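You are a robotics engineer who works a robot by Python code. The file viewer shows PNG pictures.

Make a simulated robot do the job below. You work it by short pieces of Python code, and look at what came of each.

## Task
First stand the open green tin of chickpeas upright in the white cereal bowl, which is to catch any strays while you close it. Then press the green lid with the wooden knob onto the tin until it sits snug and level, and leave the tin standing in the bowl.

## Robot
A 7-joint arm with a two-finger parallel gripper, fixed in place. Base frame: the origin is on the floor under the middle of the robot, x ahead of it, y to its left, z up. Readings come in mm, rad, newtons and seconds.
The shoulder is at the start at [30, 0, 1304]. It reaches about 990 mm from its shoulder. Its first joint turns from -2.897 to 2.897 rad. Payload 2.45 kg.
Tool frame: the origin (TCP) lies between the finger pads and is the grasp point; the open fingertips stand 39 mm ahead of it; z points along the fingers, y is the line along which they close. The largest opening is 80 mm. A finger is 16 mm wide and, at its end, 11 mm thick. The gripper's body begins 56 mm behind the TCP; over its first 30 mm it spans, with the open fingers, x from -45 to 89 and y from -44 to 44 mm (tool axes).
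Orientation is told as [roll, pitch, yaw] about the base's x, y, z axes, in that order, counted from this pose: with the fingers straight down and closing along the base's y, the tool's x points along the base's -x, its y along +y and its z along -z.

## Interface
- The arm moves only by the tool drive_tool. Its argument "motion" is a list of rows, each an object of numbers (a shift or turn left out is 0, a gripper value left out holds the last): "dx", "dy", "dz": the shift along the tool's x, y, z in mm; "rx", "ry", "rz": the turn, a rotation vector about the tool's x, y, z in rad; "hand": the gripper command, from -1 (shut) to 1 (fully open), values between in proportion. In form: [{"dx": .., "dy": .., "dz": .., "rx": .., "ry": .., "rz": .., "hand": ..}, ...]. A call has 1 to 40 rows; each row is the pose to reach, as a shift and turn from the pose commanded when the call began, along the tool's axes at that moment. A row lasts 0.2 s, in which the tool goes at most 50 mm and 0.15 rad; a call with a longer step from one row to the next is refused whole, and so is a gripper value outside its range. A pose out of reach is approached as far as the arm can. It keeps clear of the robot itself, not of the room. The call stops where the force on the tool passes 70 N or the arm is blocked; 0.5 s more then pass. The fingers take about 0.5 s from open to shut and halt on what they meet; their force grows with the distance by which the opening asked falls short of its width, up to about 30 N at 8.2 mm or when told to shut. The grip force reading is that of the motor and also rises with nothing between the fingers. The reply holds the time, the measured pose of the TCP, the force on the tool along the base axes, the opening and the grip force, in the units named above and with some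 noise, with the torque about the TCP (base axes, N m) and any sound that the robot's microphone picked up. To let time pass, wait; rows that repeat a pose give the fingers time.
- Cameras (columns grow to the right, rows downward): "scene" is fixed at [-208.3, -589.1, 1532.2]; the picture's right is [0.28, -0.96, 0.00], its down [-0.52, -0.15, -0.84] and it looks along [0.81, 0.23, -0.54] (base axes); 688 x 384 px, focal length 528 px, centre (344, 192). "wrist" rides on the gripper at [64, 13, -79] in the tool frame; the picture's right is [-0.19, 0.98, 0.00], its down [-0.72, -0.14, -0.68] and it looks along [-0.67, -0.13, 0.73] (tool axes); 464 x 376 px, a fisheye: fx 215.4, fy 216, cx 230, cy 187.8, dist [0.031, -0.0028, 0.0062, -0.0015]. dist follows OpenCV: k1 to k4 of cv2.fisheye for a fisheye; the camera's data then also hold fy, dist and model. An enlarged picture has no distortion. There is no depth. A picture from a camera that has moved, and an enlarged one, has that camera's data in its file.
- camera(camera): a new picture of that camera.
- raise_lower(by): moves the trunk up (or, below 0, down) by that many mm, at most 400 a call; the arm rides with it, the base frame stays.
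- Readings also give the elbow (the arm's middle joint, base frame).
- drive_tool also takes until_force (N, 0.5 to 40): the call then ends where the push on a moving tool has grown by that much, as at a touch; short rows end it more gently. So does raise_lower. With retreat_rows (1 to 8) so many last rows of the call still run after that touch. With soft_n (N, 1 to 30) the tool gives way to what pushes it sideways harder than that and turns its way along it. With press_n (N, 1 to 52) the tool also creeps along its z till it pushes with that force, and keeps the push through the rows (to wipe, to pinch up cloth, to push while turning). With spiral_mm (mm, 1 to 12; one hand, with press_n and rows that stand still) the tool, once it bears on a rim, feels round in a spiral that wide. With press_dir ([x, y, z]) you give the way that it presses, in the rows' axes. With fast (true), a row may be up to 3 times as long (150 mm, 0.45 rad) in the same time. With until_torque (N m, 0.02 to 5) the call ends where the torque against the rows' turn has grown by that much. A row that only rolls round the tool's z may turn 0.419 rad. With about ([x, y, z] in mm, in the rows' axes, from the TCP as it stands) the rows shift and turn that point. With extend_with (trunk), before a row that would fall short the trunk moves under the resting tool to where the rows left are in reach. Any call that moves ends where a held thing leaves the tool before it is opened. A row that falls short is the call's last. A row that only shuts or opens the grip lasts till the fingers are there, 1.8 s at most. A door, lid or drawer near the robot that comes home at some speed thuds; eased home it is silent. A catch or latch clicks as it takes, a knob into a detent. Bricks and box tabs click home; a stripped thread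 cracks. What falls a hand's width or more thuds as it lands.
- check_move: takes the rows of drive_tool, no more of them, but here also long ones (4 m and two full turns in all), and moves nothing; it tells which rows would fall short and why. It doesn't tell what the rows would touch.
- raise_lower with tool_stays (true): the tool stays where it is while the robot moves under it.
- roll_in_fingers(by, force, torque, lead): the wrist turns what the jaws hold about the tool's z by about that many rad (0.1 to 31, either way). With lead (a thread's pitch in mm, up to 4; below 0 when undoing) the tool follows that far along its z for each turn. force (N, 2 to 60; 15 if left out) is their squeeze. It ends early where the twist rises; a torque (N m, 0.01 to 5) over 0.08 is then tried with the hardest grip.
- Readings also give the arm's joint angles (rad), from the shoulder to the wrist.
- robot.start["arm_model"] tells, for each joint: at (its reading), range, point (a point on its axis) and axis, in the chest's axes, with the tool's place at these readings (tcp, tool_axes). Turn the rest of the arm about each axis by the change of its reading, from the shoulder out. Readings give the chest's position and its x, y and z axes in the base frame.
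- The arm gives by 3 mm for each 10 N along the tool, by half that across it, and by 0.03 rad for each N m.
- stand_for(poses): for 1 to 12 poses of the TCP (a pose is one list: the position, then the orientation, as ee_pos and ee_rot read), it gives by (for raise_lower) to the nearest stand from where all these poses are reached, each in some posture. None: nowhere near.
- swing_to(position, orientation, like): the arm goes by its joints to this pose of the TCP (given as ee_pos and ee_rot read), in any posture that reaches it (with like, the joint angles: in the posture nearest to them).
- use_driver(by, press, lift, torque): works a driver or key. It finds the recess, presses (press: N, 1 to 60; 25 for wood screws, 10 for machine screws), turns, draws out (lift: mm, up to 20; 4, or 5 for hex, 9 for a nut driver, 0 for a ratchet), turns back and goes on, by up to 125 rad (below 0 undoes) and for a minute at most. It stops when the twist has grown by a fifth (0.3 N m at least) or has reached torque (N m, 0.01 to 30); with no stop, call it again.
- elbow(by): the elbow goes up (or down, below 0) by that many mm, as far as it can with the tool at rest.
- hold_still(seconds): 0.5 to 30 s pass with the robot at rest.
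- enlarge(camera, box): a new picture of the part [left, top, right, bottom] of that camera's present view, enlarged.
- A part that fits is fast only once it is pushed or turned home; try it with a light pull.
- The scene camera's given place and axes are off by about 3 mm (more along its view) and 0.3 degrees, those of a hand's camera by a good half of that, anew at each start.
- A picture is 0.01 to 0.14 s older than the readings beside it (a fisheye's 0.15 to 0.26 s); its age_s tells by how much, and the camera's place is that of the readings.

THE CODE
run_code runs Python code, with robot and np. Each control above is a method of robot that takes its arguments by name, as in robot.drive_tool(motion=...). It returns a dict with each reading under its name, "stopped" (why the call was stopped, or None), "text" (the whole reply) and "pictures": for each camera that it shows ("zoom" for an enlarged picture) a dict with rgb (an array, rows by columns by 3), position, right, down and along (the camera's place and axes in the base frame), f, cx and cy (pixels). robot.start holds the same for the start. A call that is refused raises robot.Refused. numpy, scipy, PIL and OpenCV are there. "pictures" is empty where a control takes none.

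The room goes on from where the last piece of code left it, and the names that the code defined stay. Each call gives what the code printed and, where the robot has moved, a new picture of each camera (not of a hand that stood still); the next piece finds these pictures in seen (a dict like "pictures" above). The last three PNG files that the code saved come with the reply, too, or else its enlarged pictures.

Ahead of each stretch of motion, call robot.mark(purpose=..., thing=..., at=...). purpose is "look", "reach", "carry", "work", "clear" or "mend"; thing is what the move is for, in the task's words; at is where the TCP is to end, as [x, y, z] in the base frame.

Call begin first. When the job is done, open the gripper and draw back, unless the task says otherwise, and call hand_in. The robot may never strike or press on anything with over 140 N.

Request:
begin()

```text
The code runs in /workdir/runs/start0.
time: 0.0
ee_pos: [511.4, -36.1, 1211.8]
ee_rot: [0.002, 0.001, 0.001]
wrist_force: [0.3, 0.1, 0.5]
ft_torque: [0.0, 0.01, -0.01]
opening: 80.0
grasp_force: 0.1
joint angles: [0.047, 0.405, -0.033, 1.977, 0.021, 0.759, -0.094]
elbow: [225.9, -8.5, 1660.7]
trunk travel left (down, up): [-332.0, 208.0]
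chest position: [-0.4, 0.9, 1303.7]
chest axes: [[1.0, -0.0004, -0.0003], [0.0004, 1.0, 0.0], [0.0003, 0.0, 1.0]]
at 0 s; pictures: scene, wrist
```

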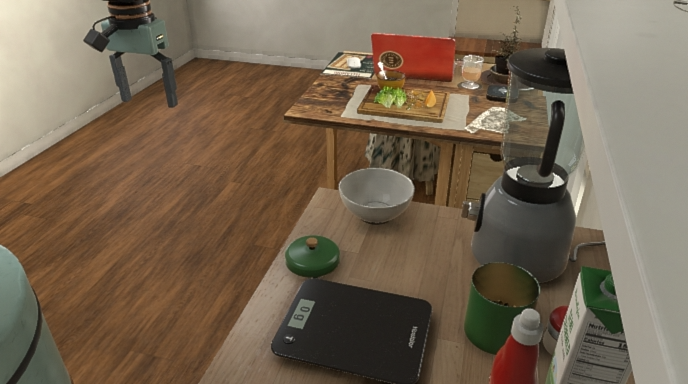

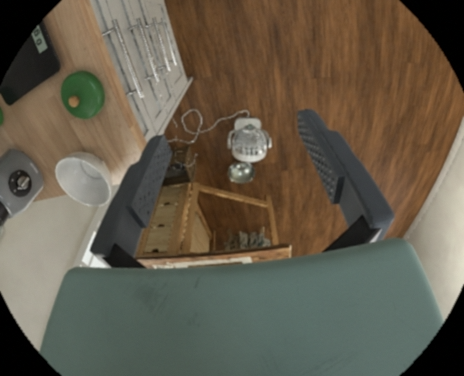

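```python
from PIL import Image
import json
s=robot.start
for k,v in s.items():
    if k!='pictures': print(k,v)
for c,p in s['pictures'].items():
    print(c,{k:v for k,v in p.items() if k!='rgb'})
Z={}
for n,b in dict(tin=[440,240,580,370],bowl=[320,150,440,240],lid=[272,220,352,290]).items():
    r=robot.enlarge(camera='scene',box=b)
    Z[n]=r['pictures']['zoom']
    print(n,Z[n]['rgb'].shape,{k:v for k,v in Z[n].items() if k!='rgb'})
```

```text
stopped None
text time: 0.0
ee_pos: [511.4, -36.1, 1211.8]
ee_rot: [0.002, 0.001, 0.001]
wrist_force: [0.3, 0.1, 0.5]
ft_torque: [0.0, 0.01, -0.01]
opening: 80.0
grasp_force: 0.1
joint angles: [0.047, 0.405, -0.033, 1.977, 0.021, 0.759, -0.094]
elbow: [225.9, -8.5, 1660.7]
trunk travel left (down, up): [-332.0, 208.0]
chest position: [-0.4, 0.9, 1303.7]
chest axes: [[1.0, -0.0004, -0.0003], [0.0004, 1.0, 0.0], [0.0003, 0.0, 1.0]]
time 0.0
ee_pos [511.4, -36.1, 1211.8]
ee_rot [0.002, 0.001, 0.001]
wrist_force [0.3, 0.1, 0.5]
ft_torque [0.0, 0.01, -0.01]
opening 80.0
grasp_force 0.1
joint angles [0.047, 0.405, -0.033, 1.977, 0.021, 0.759, -0.094]
elbow [225.9, -8.5, 1660.7]
trunk travel left (down, up) [-332.0, 208.0]
chest position [-0.4, 0.9, 1303.7]
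chest axes [[1.0, -0.0004, -0.0003], [0.0004, 1.0, 0.0], [0.0003, 0.0, 1.0]]
arm_model {'at': [0.0473, 0.40457, -0.03351, 1.97816, 0.02077, 0.75957, -0.09338], 'range': [[-2.86234, 2.86234], [-1.46608, 2.05949], [-2.56563, 2.56563], [0.03491, 2.56563], [-2.86234, 2.86234], [-2.00713, 2.00713], [-3.00197, 3.00197]], 'point': [[29.7, 0.0, -172.8], [29.6, 0.0, 0.3], [77.4, -2.3, 112.2], [225.2, -10.6, 357.7], [335.9, -20.1, 298.0], [510.5, -36.2, 113.4], [510.5, -36.1, 43.4]], 'axis': [[0.0003, 0.0, -1.0], [0.0472, 0.9989, 0.0], [0.3928, -0.0186, 0.9194], [0.078, 0.9969, -0.0132], [0.6857, -0.0633, -0.7252], [0.093, 0.9957, 0.0011], [0.0001, 0.0011, -1.0]], 'slides': [False, False, False, False, False, False, False], 'tcp': [510.5, -36.0, -90.3], 'tool_axes': [[-1.0, -0.0003, -0.0001], [-0.0003, 1.0, 0.0011], [0.0001, 0.0011, -1.0]]}
scene {'position': array([-208.3, -589.1, 1532.2]), 'right': array([ 0.2762, -0.9611,  0.    ]), 'down': array([-0.5153, -0.1481, -0.8441]), 'along': array([ 0.8113,  0.2331, -0.5362]), 'f': 527.5, 'cx': 344.0, 'cy': 192.0, 'age_s': 0.029}
wrist {'position': array([ 447.2,  -23.7, 1292.9]), 'right': array([0.1938, 0.981 , 0.0015]), 'down': array([ 0.718 , -0.1429,  0.6812]), 'along': array([ 0.6685, -0.1309, -0.7321]), 'f': 215.4, 'cx': 230.0, 'cy': 187.8, 'fy': 216.0, 'dist': array([ 0.031 , -0.0028,  0.0062, -0.0015]), 'model': 'fisheye', 'age_s': 0.215}
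tin (384, 688, 3) {'position': array([-208.3, -589.1, 1532.2]), 'right': array([ 0.2762, -0.9611,  0.    ]), 'down': array([-0.5153, -0.1481, -0.8441]), 'along': array([ 0.8113,  0.2331, -0.5362]), 'f': 1558.2, 'cx': -146.3, 'cy': -141.8, 'age_s': 0.029}
bowl (384, 688, 3) {'position': array([-208.3, -589.1, 1532.2]), 'right': array([ 0.2762, -0.9611,  0.    ]), 'down': array([-0.5153, -0.1481, -0.8441]), 'along': array([ 0.8113,  0.2331, -0.5362]), 'f': 2250.7, 'cx': 190.4, 'cy': 179.2, 'age_s': 0.029}
lid (384, 688, 3) {'position': array([-208.3, -589.1, 1532.2]), 'right': array([ 0.2762, -0.9611,  0.    ]), 'down': array([-0.5153, -0.1481, -0.8441]), 'along': array([ 0.8113,  0.2331, -0.5362]), 'f': 2893.8, 'cx': 519.5, 'cy': -153.6, 'age_s': 0.029}
at 0 s; pictures: 002_zoom.png, 003_zoom.png, 004_zoom.png
```

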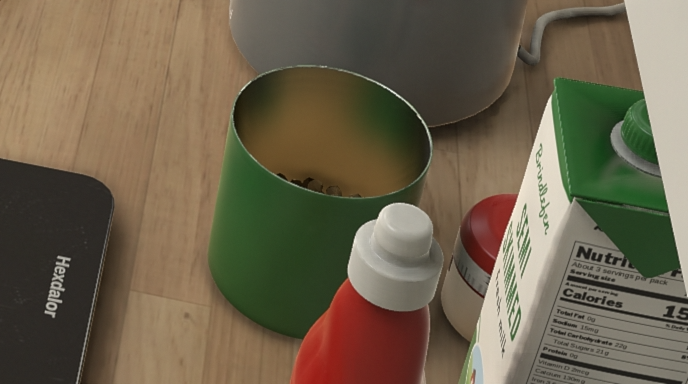

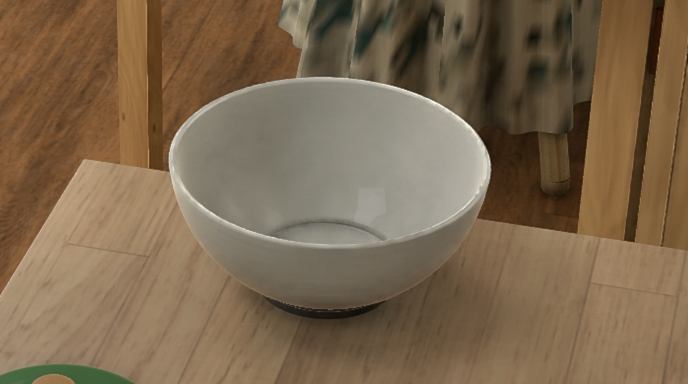

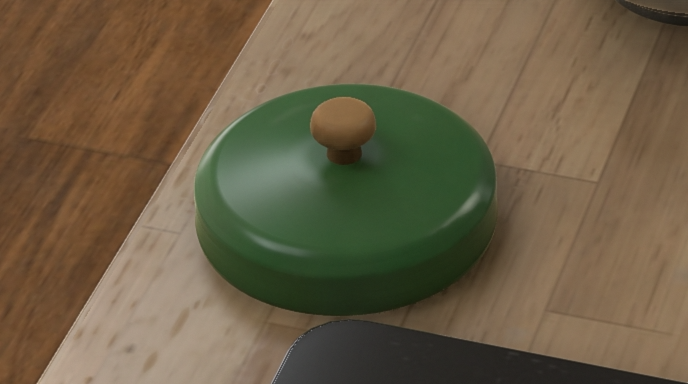

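```python
for n,b in dict(wlid=[50,60,120,130],wbowl=[45,140,125,215],wall=[0,0,180,240]).items():
    r=robot.enlarge(camera='wrist',box=b)
    Z[n]=r['pictures']['zoom']
    print(n,Z[n]['rgb'].shape,{k:v for k,v in Z[n].items() if k!='rgb'})
```

```text
wlid (464, 464, 3) {'position': array([ 447.2,  -23.7, 1292.9]), 'right': array([0.1938, 0.981 , 0.0015]), 'down': array([ 0.718 , -0.1429,  0.6812]), 'along': array([ 0.6685, -0.1309, -0.7321]), 'f': 682.3, 'cx': 851.8, 'cy': 635.0, 'age_s': 0.215}
wbowl (464, 464, 3) {'position': array([ 447.2,  -23.7, 1292.9]), 'right': array([0.1938, 0.981 , 0.0015]), 'down': array([ 0.718 , -0.1429,  0.6812]), 'along': array([ 0.6685, -0.1309, -0.7321]), 'f': 756.9, 'cx': 862.1, 'cy': 280.5, 'age_s': 0.215}
wall (464, 464, 3) {'position': array([ 447.2,  -23.7, 1292.9]), 'right': array([0.1938, 0.981 , 0.0015]), 'down': array([ 0.718 , -0.1429,  0.6812]), 'along': array([ 0.6685, -0.1309, -0.7321]), 'f': 183.1, 'cx': 392.4, 'cy': 392.4, 'age_s': 0.215}
at 0 s; pictures: 005_zoom.png, 006_zoom.png, 007_zoom.png
```

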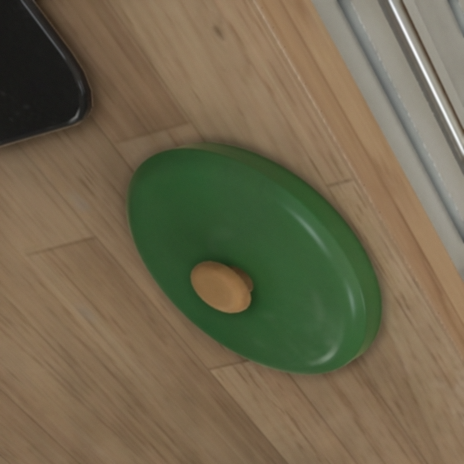

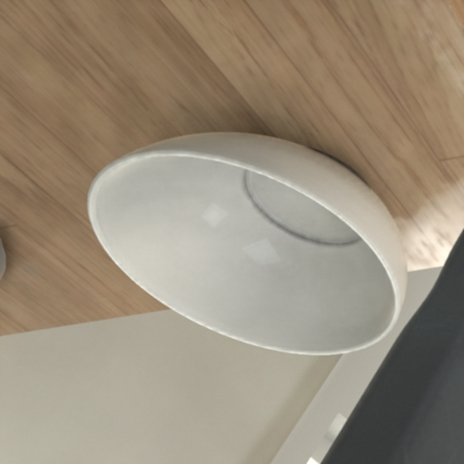

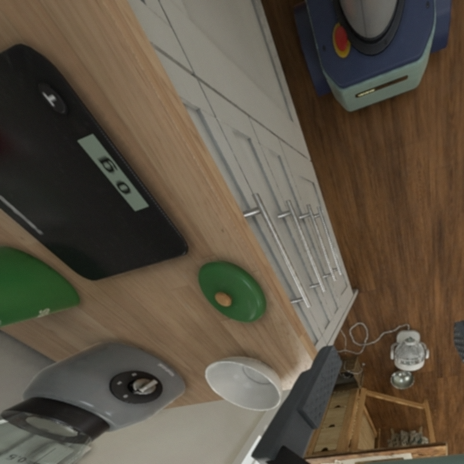

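```python
import cv2
from scipy.optimize import least_squares
from scipy.spatial.transform import Rotation as Rot
def ray(c,u,v):
    if c.get('model')=='fisheye':
        K=np.array([[c['f'],0,c['cx']],[0,c['fy'],c['cy']],[0,0,1]])
        x,y=cv2.fisheye.undistortPoints(np.array([[[u,v]]],float),K,np.array(c['dist'],float))[0,0]
    else:
        x=(u-c['cx'])/c['f'];y=(v-c['cy'])/c['f']
    d=x*np.array(c['right'])+y*np.array(c['down'])+np.array(c['along'])
    return np.array(c['position'],float),d/np.linalg.norm(d)
def proj(c,P):
    P=np.atleast_2d(P)-c['position']
    q=np.stack([P@c['right'],P@c['down'],P@c['along']],1)
    if c.get('model')=='fisheye':
        r=np.hypot(q[:,0],q[:,1]);th=np.arctan2(r,q[:,2]);k=c['dist']
        td=th*(1+k[0]*th**2+k[1]*th**4+k[2]*th**6+k[3]*th**8)
        return np.stack([c['cx']+c['f']*td*q[:,0]/r,c['cy']+c['fy']*td*q[:,1]/r],1)
    return np.stack([c['cx']+c['f']*q[:,0]/q[:,2],c['cy']+c['f']*q[:,1]/q[:,2]],1)
def tri(*obs):
    A=np.zeros((3,3));b=np.zeros(3);R=[]
    for c,u,v in obs:
        o,d=ray(c,u,v);M=np.eye(3)-np.outer(d,d);A+=M;b+=M@o;R.append((o,M))
    P=np.linalg.solve(A,b)
    return P.round(1),[round(float(np.linalg.norm(M@(P-o))),1) for o,M in R]
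def onz(c,u,v,z):
    o,d=ray(c,u,v);return o+d*(z-o[2])/d[2]
print('knob',tri((Z['lid'],343,123),(Z['wlid'],221,286)))
print('seam',tri((Z['lid'],497,165),(Z['wlid'],246,361)))
print('seam',tri((Z['lid'],597,183),(Z['wlid'],211,369)))
print('seam edge',tri((Z['lid'],143,227),(Z['wlid'],330,185)))
print('seam',tri((Z['lid'],548,311),(Z['wlid'],96,238)))
```

```text
knob (array([ 487.1, -328.3,  954. ]), [2.3, 2.3])
seam (array([ 523.4, -371.5,  921.2]), [0.8, 0.8])
seam (array([ 527.1, -403.4,  914.7]), [2.3, 2.3])
seam edge (array([ 461. , -269.9,  921.3]), [1.2, 1.2])
seam (array([ 460.6, -404.8,  915.4]), [2.1, 2.1])
at 0 s; pictures: none, as the robot has not moved
```

```python
for n,b in dict(tin2=[458,255,548,358],right=[440,0,688,200],right2=[440,170,688,384]).items():
    r=robot.enlarge(camera='scene',box=b)
    Z[n]=r['pictures']['zoom']
def up(c,name,s=2,pts=None):
    im=cv2.resize(c['rgb'],None,fx=s,fy=s,interpolation=cv2.INTER_CUBIC)
    if pts is not None:
        for p in pts:
            cv2.circle(im,(int(round((p[0]+.5)*s-.5)),int(round((p[1]+.5)*s-.5))),1,(255,0,255),-1)
    Image.fromarray(im).save(name)
up(Z['tin2'],'a.png');up(Z['right'],'b.png');up(Z['right2'],'c.png')
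```

```text
at 0 s; pictures: a.png, b.png, c.png
```

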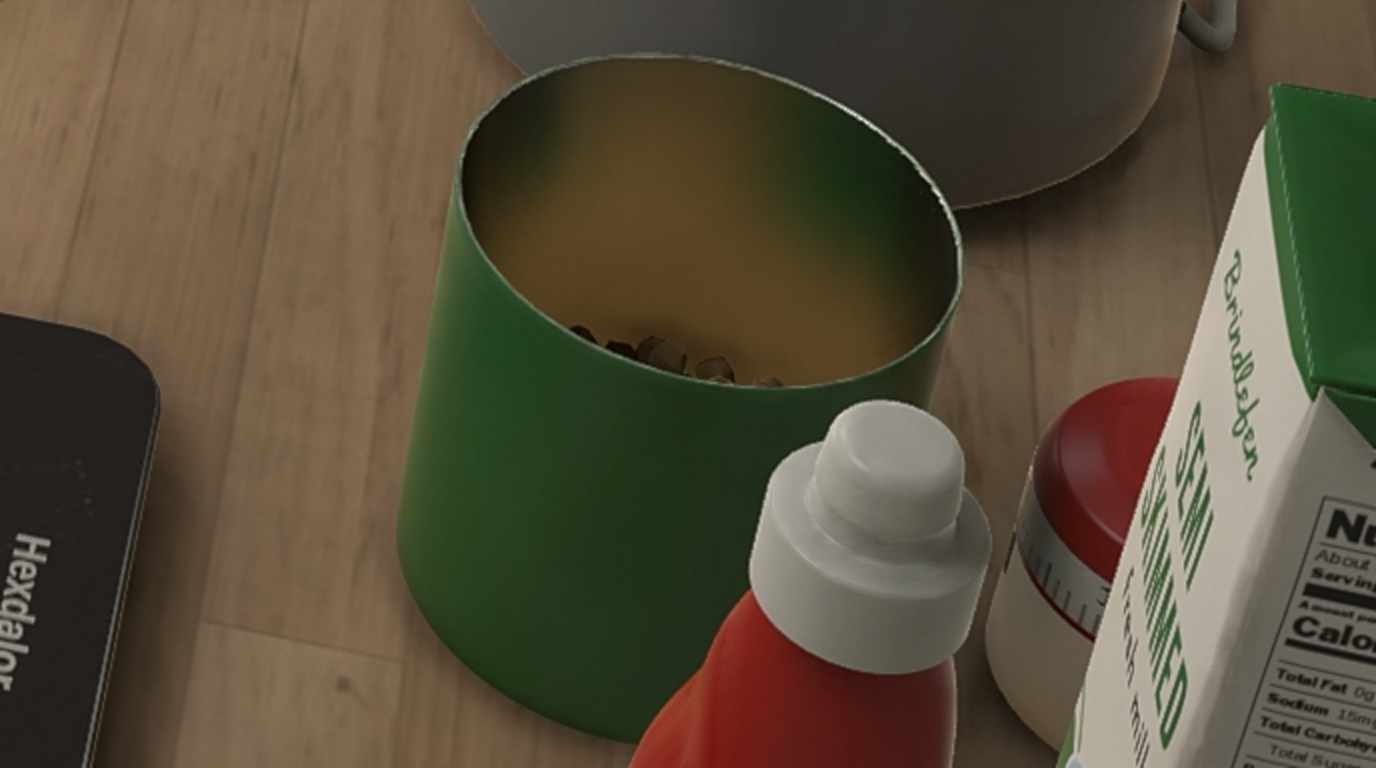

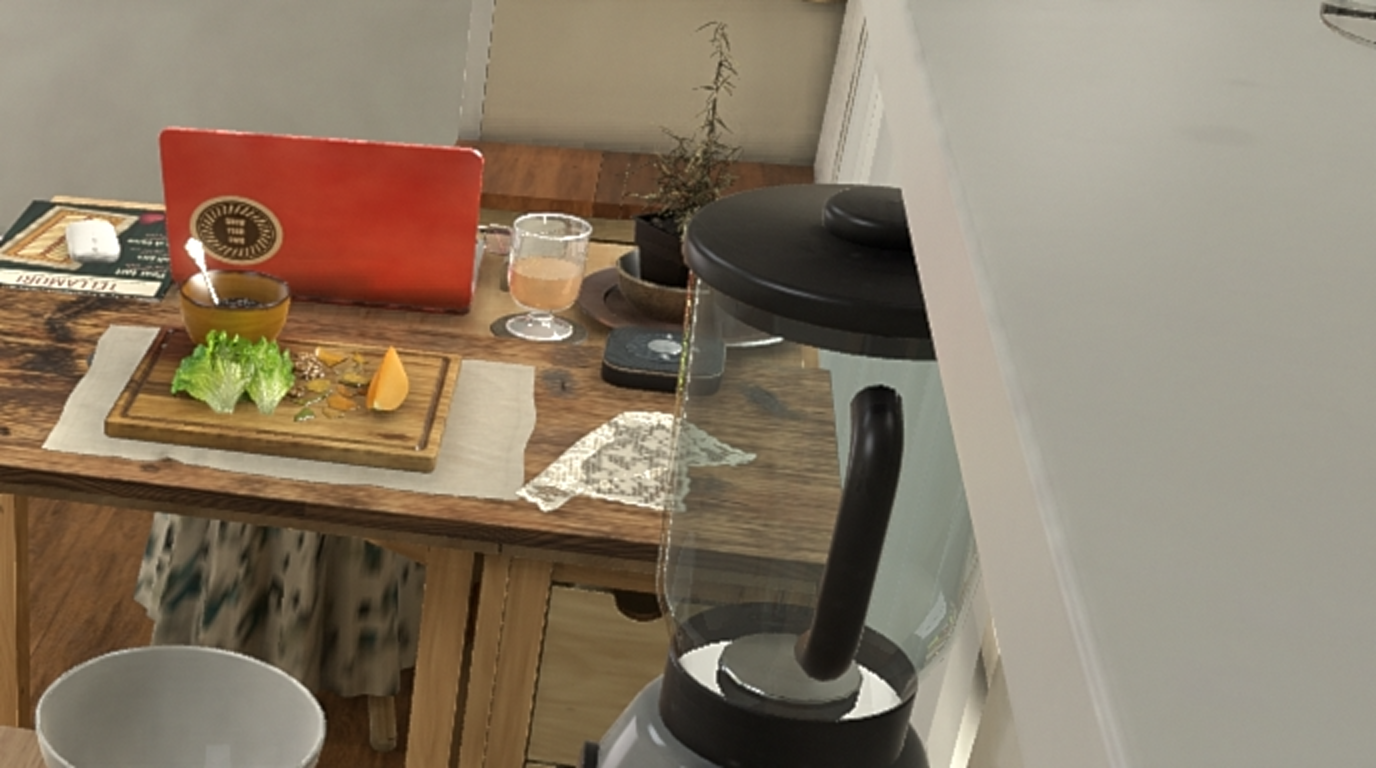

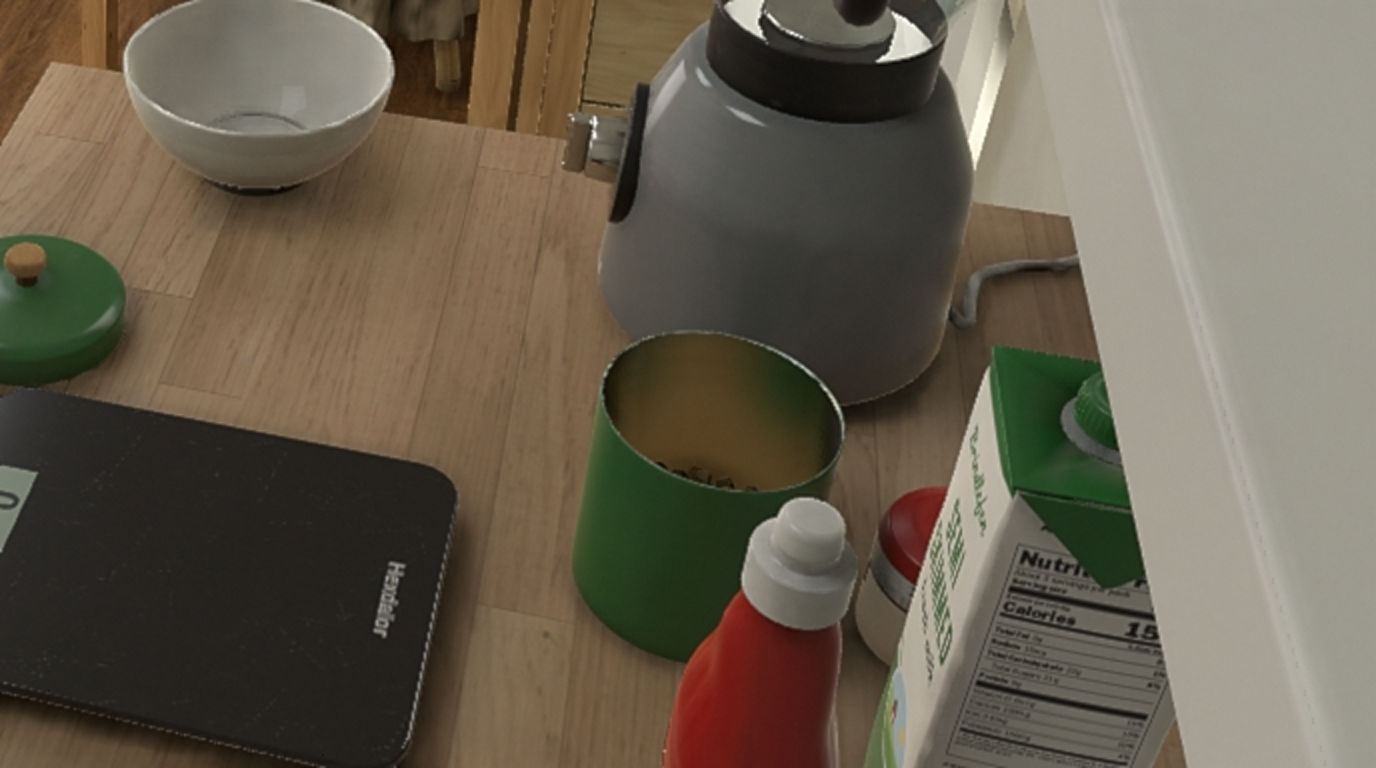

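```python
def h(p,s=2): return [((u+.5)/s-.5,(v+.5)/s-.5) for u,v in p]
def circ_res(c,pts,x,y,z,r):
    return [np.hypot(*(onz(c,u,v,z)[:2]-[x,y]))-r for u,v in pts]
def fitc(c,pts,z):
    P=np.array([onz(c,u,v,z)[:2] for u,v in pts]);m=P.mean(0)
    f=least_squares(lambda p:np.hypot(*(P-p[:2]).T)-p[2],[*m,40]);return f.x.round(1),round(float(np.std(f.fun)),2)
rim=h([(457,180),(472,125),(530,75),(640,52),(760,70),(860,115),(930,180),(962,250),(950,318),(900,364),(780,391),(680,381),(580,343),(500,278),(467,225)])
base=h([(398,545),(410,590),(450,650),(520,705),(580,732),(630,743)])
for z0 in (912,918,924):
    f=least_squares(lambda p:circ_res(Z['tin2'],rim,p[0],p[1],p[2],p[3])+circ_res(Z['tin2'],base,p[0],p[1],z0,p[3]),[400,-650,1020,50])
    print(z0,f.x.round(1),np.std(f.fun))
brim=[(169,160),(185,120),(240,88),(320,76),(400,88),(460,118),(490,165),(475,205),(420,238),(330,249),(250,237),(190,202)]
wbrim=[(88,200),(100,172),(150,151),(220,157),(300,186),(360,232),(392,280),(395,320),(360,349),(300,354),(220,333),(150,294),(100,240)]
f=least_squares(lambda p:circ_res(Z['bowl'],brim,*p)+circ_res(Z['wbowl'],wbrim,*p),[680,-400,980,70]);print('bowl',f.x.round(1),np.std(f.fun))
print('bowl foot',fitc(Z['bowl'],[(268,301),(285,312),(325,319),(360,314),(384,302)],918))
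print('lid base',fitc(Z['lid'],[(196,232),(215,268),(260,300),(340,314),(410,301),(465,268),(494,222)],918))
S=s['pictures']['scene']
for z in (1350,1400,1450):
    print('cab',z,onz(S,541,50,z).round(),onz(S,633,383,z).round())
print('blender base',fitc(Z['right2'],h([(600,275),(615,318),(850,405),(900,388),(940,348)]),918))
print('counter edge',onz(S,319,187,918),onz(S,200,381,918),onz(S,600,230,918))
print('scale',[onz(S,u,v,936).round() for u,v in [(304,279),(433,301),(418,384),(271,350)]])
for z in (1080,1100,1120,1140):print('bottle top',z,onz(S,530,316,z).round(),'carton',onz(S,582,267,z).round(),'capdia',fitc(Z['tin2'],h([(752,570),(775,620),(830,660),(890,673),(950,657),(975,620)]),z-30))
print('timer',onz(S,562,315,975))
```

```text
912 [ 409.2 -655.6 1009.4   47.9] 0.3364757941248226
918 [ 403.2 -654.9 1014.5   47.5] 0.33322062681629033
924 [ 397.3 -654.3 1019.5   47. ] 0.32996545950777156
bowl [ 655.5 -405.5  983.2   74.3] 1.9105874871346686
bowl foot (array([ 654.5, -407.3,   33.5]), 0.31)
lid base (array([ 488.1, -329. ,   49.1]), 0.33)
cab 1350 [ 413. -640. 1350.] [ -40. -664. 1350.]
cab 1400 [ 242. -626. 1400.] [ -86. -644. 1400.]
cab 1450 [  72. -612. 1450.] [-133. -623. 1450.]
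blender base (array([ 612. , -687.6,   84.4]), 0.39)
counter edge [ 725.55348748 -263.44834939  918.        ] [ 195.44089076 -265.09271566  918.        ] [ 726.07617275 -840.12512891  918.        ]
scale [array([ 414., -341.,  936.]), array([ 422., -555.,  936.]), array([ 260., -558.,  936.]), array([ 259., -346.,  936.])]
bottle top 1080 [ 276. -676. 1080.] carton [ 386. -742. 1080.] capdia (array([ 276.8, -676.9,   17.2]), 0.11)
bottle top 1100 [ 255. -672. 1100.] carton [ 360. -735. 1100.] capdia (array([ 256.7, -673.3,   16.4]), 0.11)
bottle top 1120 [ 234. -668. 1120.] carton [ 334. -728. 1120.] capdia (array([ 236.6, -669.6,   15.7]), 0.1)
bottle top 1140 [ 212. -664. 1140.] carton [ 307. -722. 1140.] capdia (array([ 216.5, -666. ,   15. ]), 0.1)
timer [ 403.83272601 -740.08438932  975.        ]
at 0 s; pictures: none, as the robot has not moved
```

```python
c=Z['tin2']
for u,v in h([(580,327),(655,338),(715,358),(768,378)]):
    o,d=ray(c,u,v); e=o[:2]-[403.2,-654.9]
    A=d[:2]@d[:2];B=2*e@d[:2];C=e@e-44**2
    t=(-B+np.sqrt(B*B-4*A*C))/2/A; print('pea',(o+t*d).round(1))
o,d=ray(Z['right'],*h([(880,195)])[0]); print('blender top',o+d*(612-o[0])/d[0])
for x in (480,500,520):
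    o,d=ray(Z['right'],*h([(878,420)])[0]); print('handle',o+d*(x-o[0])/d[0])
o,d=ray(Z['right2'],*h([(565,140)])[0]); print('blender knob',o+d*(612-o[0])/d[0])
Z['grip']=robot.enlarge(camera='scene',box=[70,0,200,115])['pictures']['zoom']
up(Z['grip'],'a.png',2,proj(Z['grip'],np.array([[511.4,-36.1,1211.8],[511.4,3.9,1172.8],[511.4,-76.1,1172.8]])))
up(s['pictures']['wrist'],'b.png',3,proj(s['pictures']['wrist'],np.array([[511.4,-36.1,1211.8],[511.4,3.9,1172.8],[511.4,-76.1,1172.8]])))
```

```text
pea [ 444.3 -639.2  942.6]
pea [ 447.2 -654.8  940.9]
pea [ 445.4 -667.3  940.1]
pea [ 440.7 -677.9  941.6]
blender top [ 612.         -680.59287587 1292.66675566]
handle [ 480.         -680.89095305 1255.44053203]
handle [ 500.         -683.5581317  1247.39870527]
handle [ 520.         -686.22531034 1239.35687851]
blender knob [ 612.         -576.09799108  992.86535442]
at 0 s; pictures: a.png, b.png
```

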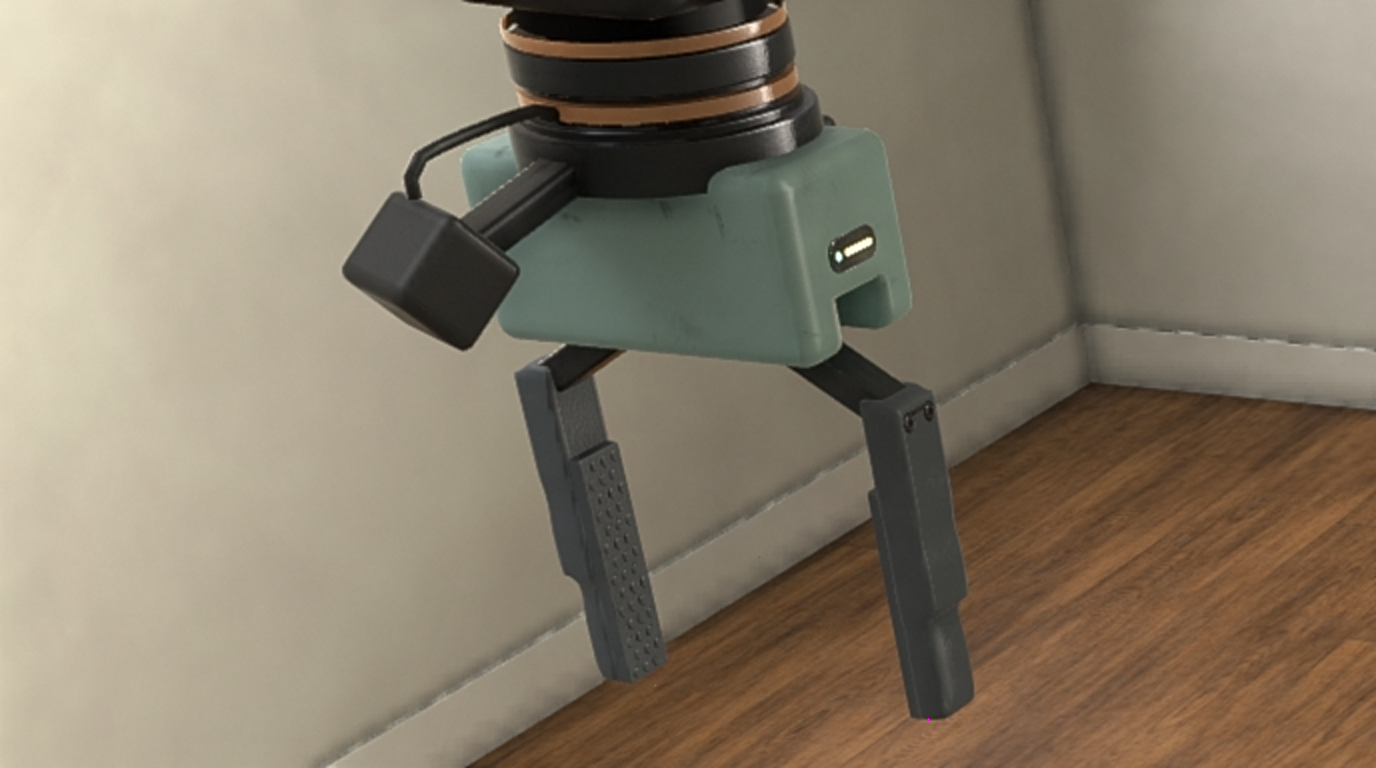

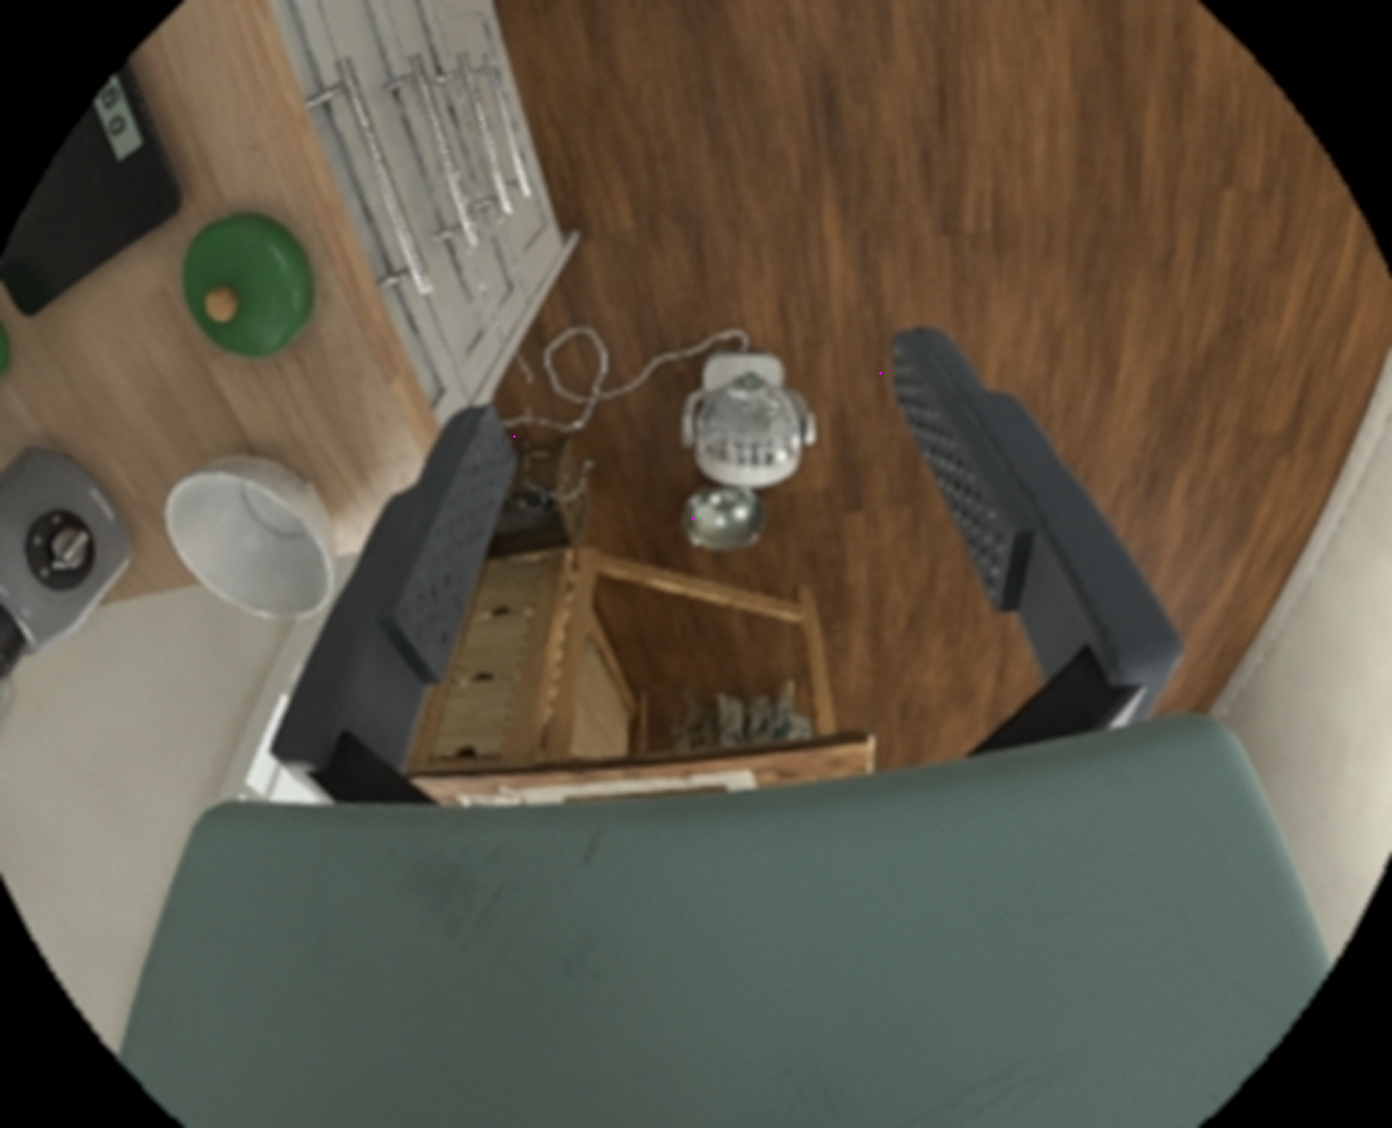

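```python
R0=np.diag([-1.,1,-1])
def Rof(rpy): return Rot.from_euler('xyz',rpy).as_matrix()@R0
cmd={'p':np.array(s['ee_pos'],float),'R':Rof(s['ee_rot']),'h':1.0}
def rows_for(P,Rs=None,H=None):
    out=[]
    for i,p in enumerate(P):
        d=cmd['R'].T@(np.array(p)-cmd['p'])
        r=Rot.from_matrix(cmd['R'].T@Rs[i]).as_rotvec() if Rs is not None else np.zeros(3)
        row=dict(zip(['dx','dy','dz','rx','ry','rz'],map(float,[*d,*r])))
        if H is not None: row['hand']=float(H[i])
        out.append(row)
    return out
from math import comb
def path(ctrl,vmax=42,ramp=3,R1=None,h1=None):
    C=np.array([cmd['p'],*ctrl],float);n=len(C)-1;t=np.linspace(0,1,600)
    B=sum(comb(n,k)*(t**k*(1-t)**(n-k))[:,None]*C[k] for k in range(n+1))
    L=np.r_[0,np.cumsum(np.linalg.norm(np.diff(B,axis=0),axis=1))]
    for N in range(2,41):
        v=np.array([min(1,(i+.6)/ramp,(N-i-.4)/ramp) for i in range(N)])
        if L[-1]/v.sum()<=vmax:break
    f=np.cumsum(v)/v.sum()
    P=np.stack([np.interp(f*L[-1],L,B[:,k]) for k in range(3)],1)
    if R1 is None:R1=cmd['R']
    rv=Rot.from_matrix(cmd['R'].T@R1).as_rotvec()
    Rs=[cmd['R']@Rot.from_rotvec(rv*x).as_matrix() for x in f]
    H=None if h1 is None else [cmd['h']+(h1-cmd['h'])*min(1,x*2) for x in f]
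    return P,Rs,H
def run(P,Rs=None,H=None,**kw):
    r=robot.drive_tool(motion=rows_for(P,Rs,H),**kw)
    print(r['text'])
    if r['stopped'] or 'press_n' in kw or 'soft_n' in kw:
        cmd['p']=np.array(r['ee_pos'],float)
        if Rs is not None: cmd['R']=Rof(r['ee_rot'])
    else:
        cmd['p']=np.array(P[-1],float)
        if Rs is not None: cmd['R']=Rs[-1]
    if H is not None: cmd['h']=H[-1]
    return r
pl=path([[440,-400,1170],[403,-607,1125],[403,-607.4,1088]],R1=R0,h1=0.0)
print(pl[0].round())
print(robot.check_move(motion=rows_for(*pl))['text'])
print(robot.stand_for(poses=[[403,-607,1010,0,0,0],[655,-358,1015,0,0,0],[655,-406,1080,0,0,0],[488,-329,990,0,0,0]])['text'])
```

```text
[[ 510.  -44. 1211.]
 [ 506.  -64. 1209.]
 [ 499.  -98. 1204.]
 [ 492. -137. 1200.]
 [ 484. -175. 1195.]
 [ 477. -214. 1189.]
 [ 469. -252. 1184.]
 [ 462. -291. 1178.]
 [ 455. -329. 1172.]
 [ 447. -368. 1166.]
 [ 440. -406. 1159.]
 [ 433. -444. 1151.]
 [ 426. -482. 1143.]
 [ 419. -520. 1133.]
 [ 412. -557. 1122.]
 [ 406. -588. 1108.]
 [ 403. -605. 1095.]
 [ 403. -607. 1088.]]
every row is in reach
by: None
at 0 s; pictures: scene, wrist
```

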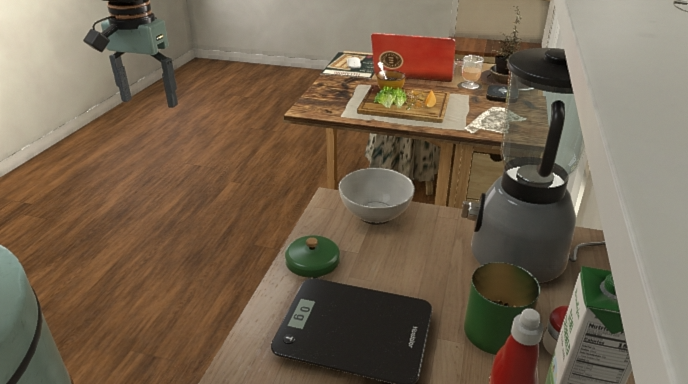

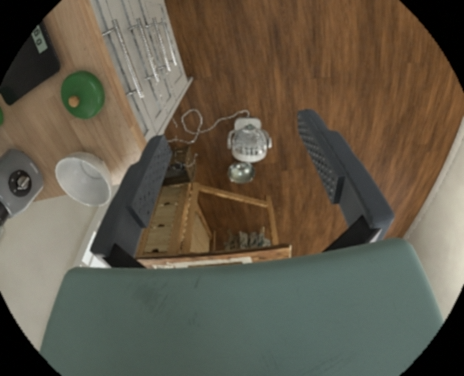

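```python
for p in [[403,-607,1010],[655,-358,1015],[655,-358,1100],[655,-406,1080],[655,-406,1120],[488,-329,990]]:
    print(p,robot.stand_for(poses=[p+[0,0,0]])['text'],'|',robot.check_move(motion=rows_for([p],[R0]))['text'])
```

```text
[403, -607, 1010] by: 0.0 | every row is in reach
[655, -358, 1015] by: 0.0 | every row is in reach
[655, -358, 1100] by: 0.0 | every row is in reach
[655, -406, 1080] by: None | every row is in reach
[655, -406, 1120] by: None | every row is in reach
[488, -329, 990] by: 0.0 | every row is in reach
at 0 s; pictures: scene, wrist
```

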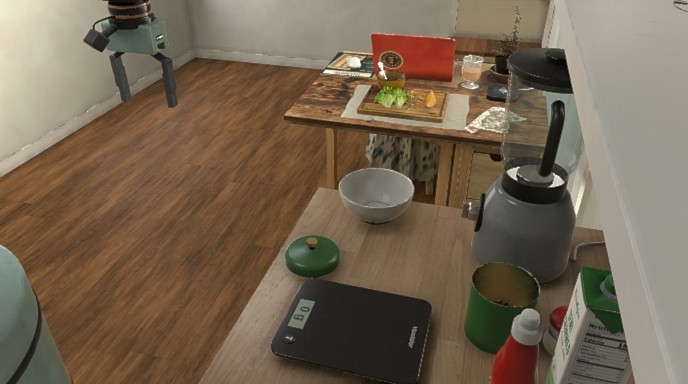

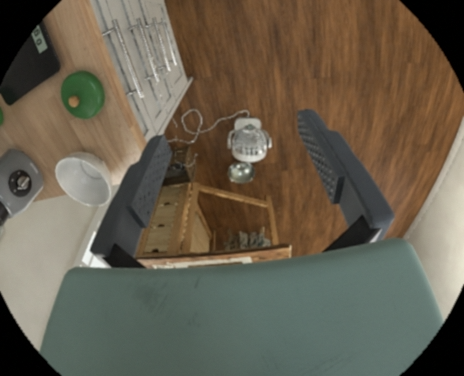

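```python
ok=True
for p in [[665,-413,1080],[675,-419,1080],[685,-426,1080]]:
    t=robot.check_move(motion=rows_for([p],[R0]))['text'];print(p,t)
    if p[0]==665: ok='every row' in t
if ok:
    robot.mark(purpose='reach',thing='open green tin of chickpeas',at=[403,-607.4,1020])
    r=run(*pl)
```

```text
[665, -413, 1080] every row is in reach
[675, -419, 1080] every row is in reach
[685, -426, 1080] every row is in reach
time: 4.2
ee_pos: [400.0, -608.6, 1090.7]
ee_rot: [-0.003, 0.0, 0.0]
wrist_force: [0.1, -0.3, -0.8]
ft_torque: [0.03, -0.03, 0.01]
opening: 40.2
grasp_force: 0.1
joint angles: [0.988, 1.073, -0.072, 1.066, 0.073, 1.002, -1.063]
elbow: [232.8, -313.9, 1460.8]
joints allow a turn about the tool's z of: [4.538, -2.269]
trunk travel left (down, up): [-332.0, 208.0]
chest position: [-0.7, 0.7, 1303.8]
chest axes: [[1.0, 0.0004, -0.0002], [-0.0004, 1.0, 0.0001], [0.0002, -0.0001, 1.0]]
at 4 s; pictures: scene, wrist
```

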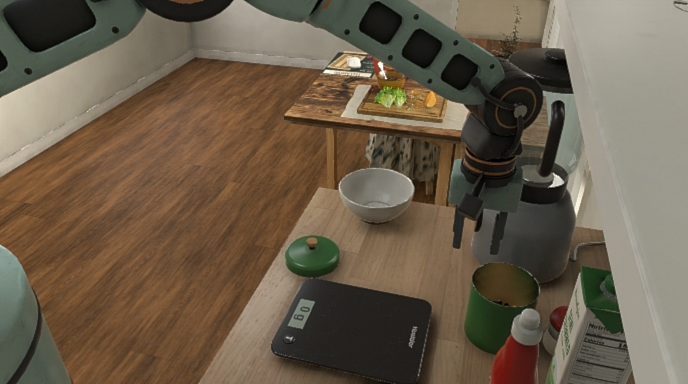

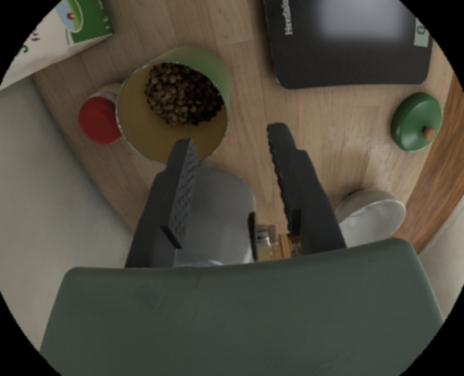

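```python
Z['w2tin']=robot.enlarge(camera='wrist',box=[105,38,240,175])['pictures']['zoom']
Z['w2lid']=robot.enlarge(camera='wrist',box=[385,86,450,156])['pictures']['zoom']
Z['w2bowl']=robot.enlarge(camera='wrist',box=[325,180,412,255])['pictures']['zoom']
Z['grip2']=robot.enlarge(camera='scene',box=[440,190,540,270])['pictures']['zoom']
def circ(x,y,z,r,n=60):
    a=np.linspace(0,2*np.pi,n,endpoint=False);return np.stack([x+r*np.cos(a),y+r*np.sin(a),z+0*a],1)
up(Z['w2tin'],'a.png',2,proj(Z['w2tin'],circ(403.2,-654.9,1014.5,47.5)))
up(Z['w2lid'],'b.png',2,proj(Z['w2lid'],np.r_[circ(488.1,-329,918,49.1),[[487.1,-328.3,954]]]))
up(Z['grip2'],'c.png',2,proj(Z['grip2'],np.array([[392,-608.6+sg*20,1090.7-d] for sg in(-1,1) for d in (39,44,49,54,59)])))
print(Z['w2tin']['position'],Z['w2lid']['position'])
```

```text
[ 338.  -595.9 1168. ] [ 338.  -595.9 1168. ]
at 4 s; pictures: a.png, b.png, c.png
```

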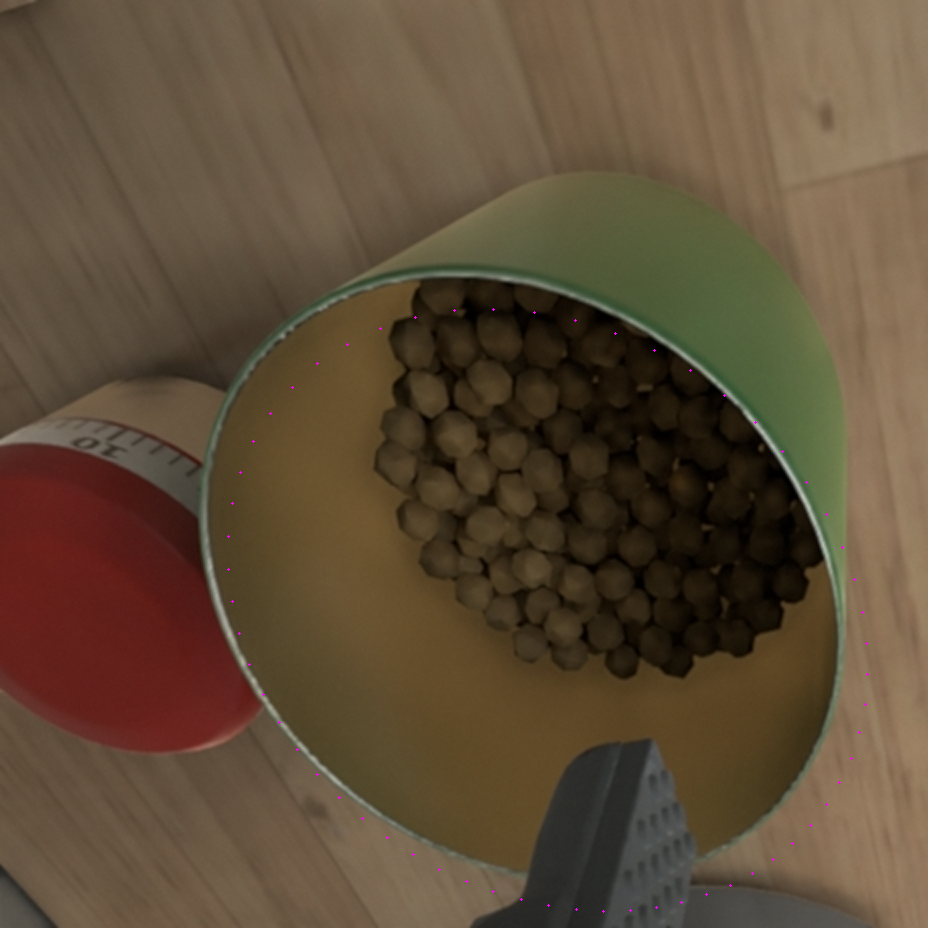

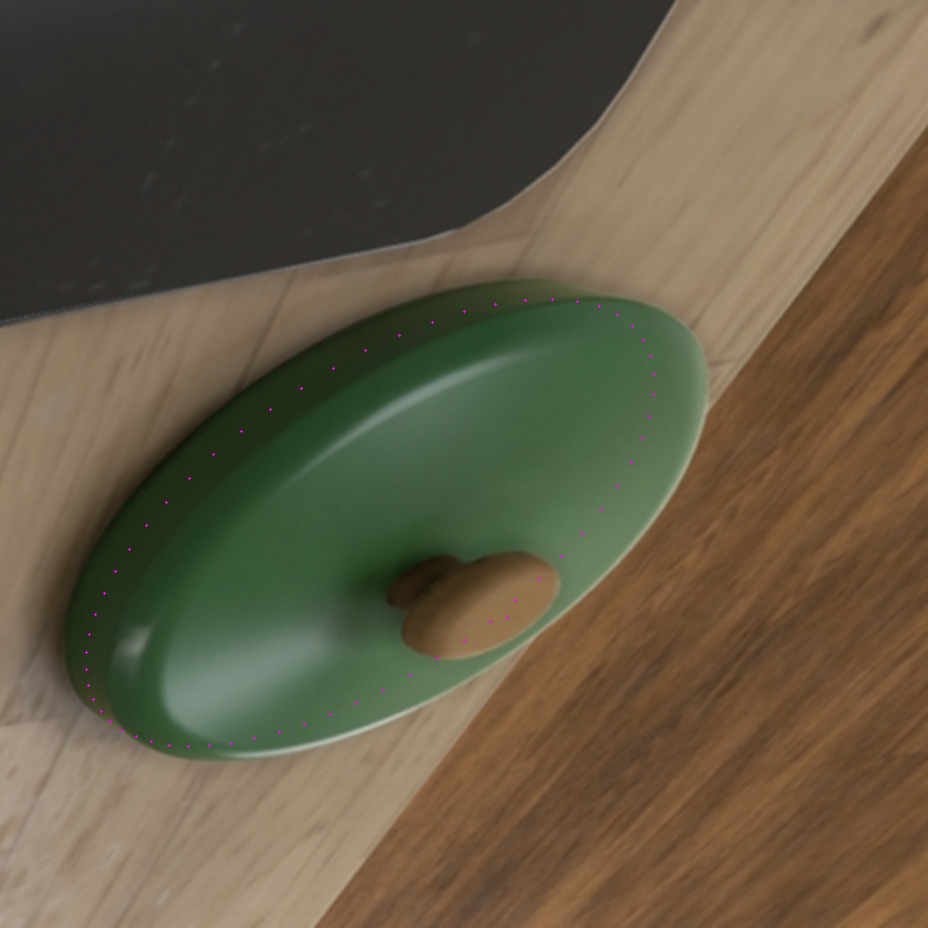

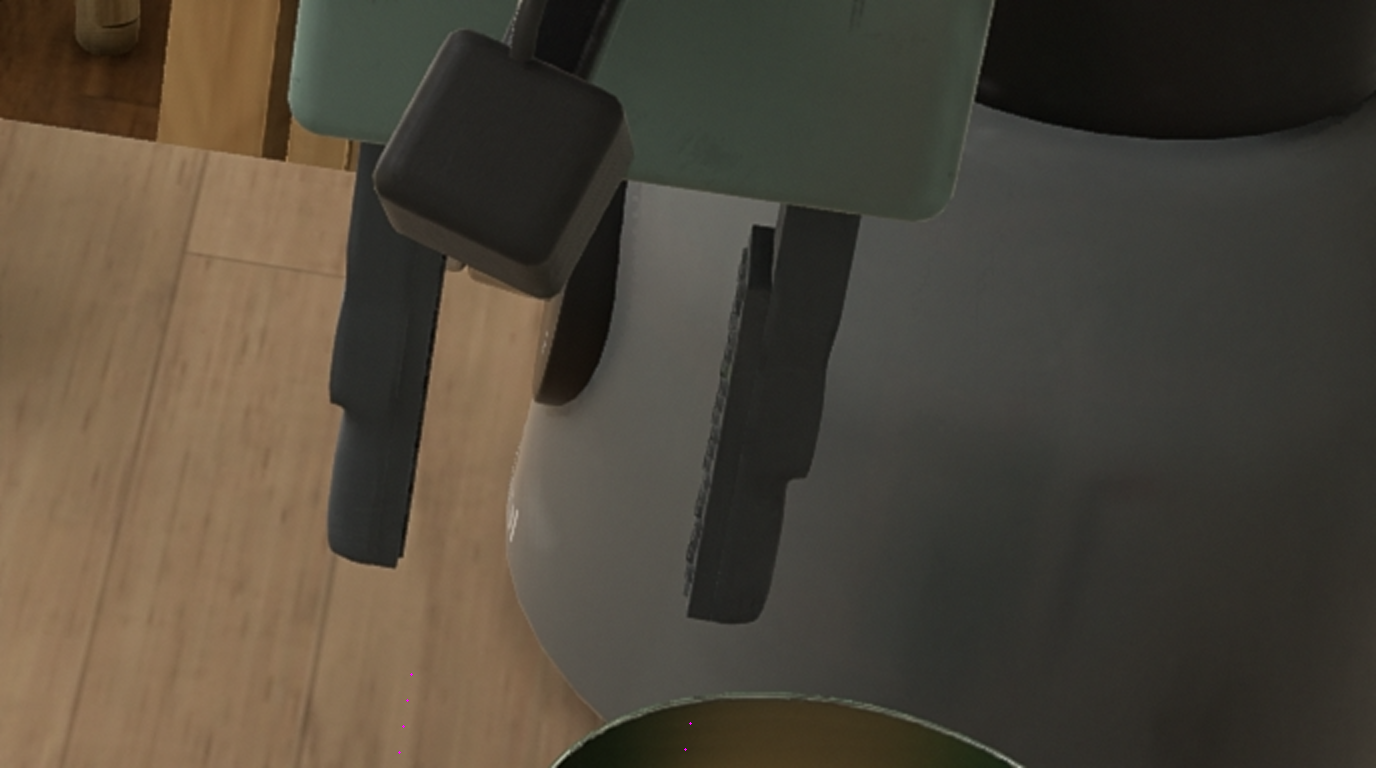

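```python
W2=seen['wrist'];S2=seen['scene'];r2=r
Z['w2f']=robot.enlarge(camera='wrist',box=[140,105,330,260])['pictures']['zoom']
def totool(c,r):
    R=Rof(r['ee_rot']);p=np.array(r['ee_pos'])
    d=dict(c);d['position']=R.T@(c['position']-p)
    for k in('right','down','along'):d[k]=R.T@c[k]
    return d
for c,rr in((s['pictures']['wrist'],s),(W2,r2)):
    t=totool(c,rr);print({k:t[k].round(4) for k in('position','right','down','along')})
print(robot.camera(camera='wrist')['text'])
t=totool(Z['w2f'],r2)
up(Z['w2f'],'a.png',2,proj(t,np.array([[x,sg*20,d] for x in(-8,8) for sg in(-1,1) for d in (29,34,39,44,49)])))
up(W2,'b.png',3)
print(proj(Z['grip'],np.array([[503.4,3.9,1172.8],[519.4,3.9,1172.8],[503.4,-76.1,1172.8]]))*2)
```

```text
{'position': array([ 64.2686,  12.6262, -81.0107]), 'right': array([-1.948e-01,  9.808e-01,  3.000e-04]), 'down': array([-0.7172, -0.1423, -0.6822]), 'along': array([-0.6691, -0.133 ,  0.7312])}
{'position': array([ 62.    ,  12.468 , -77.3378]), 'right': array([-1.924e-01,  9.813e-01,  7.000e-04]), 'down': array([-0.7184, -0.1404, -0.6813]), 'along': array([-0.6685, -0.1315,  0.732 ])}
taken
[[635.80239843 695.83209049]
 [673.10112821 672.56849055]
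 [909.8956471  730.45476696]]
at 4 s; pictures: a.png, b.png
```

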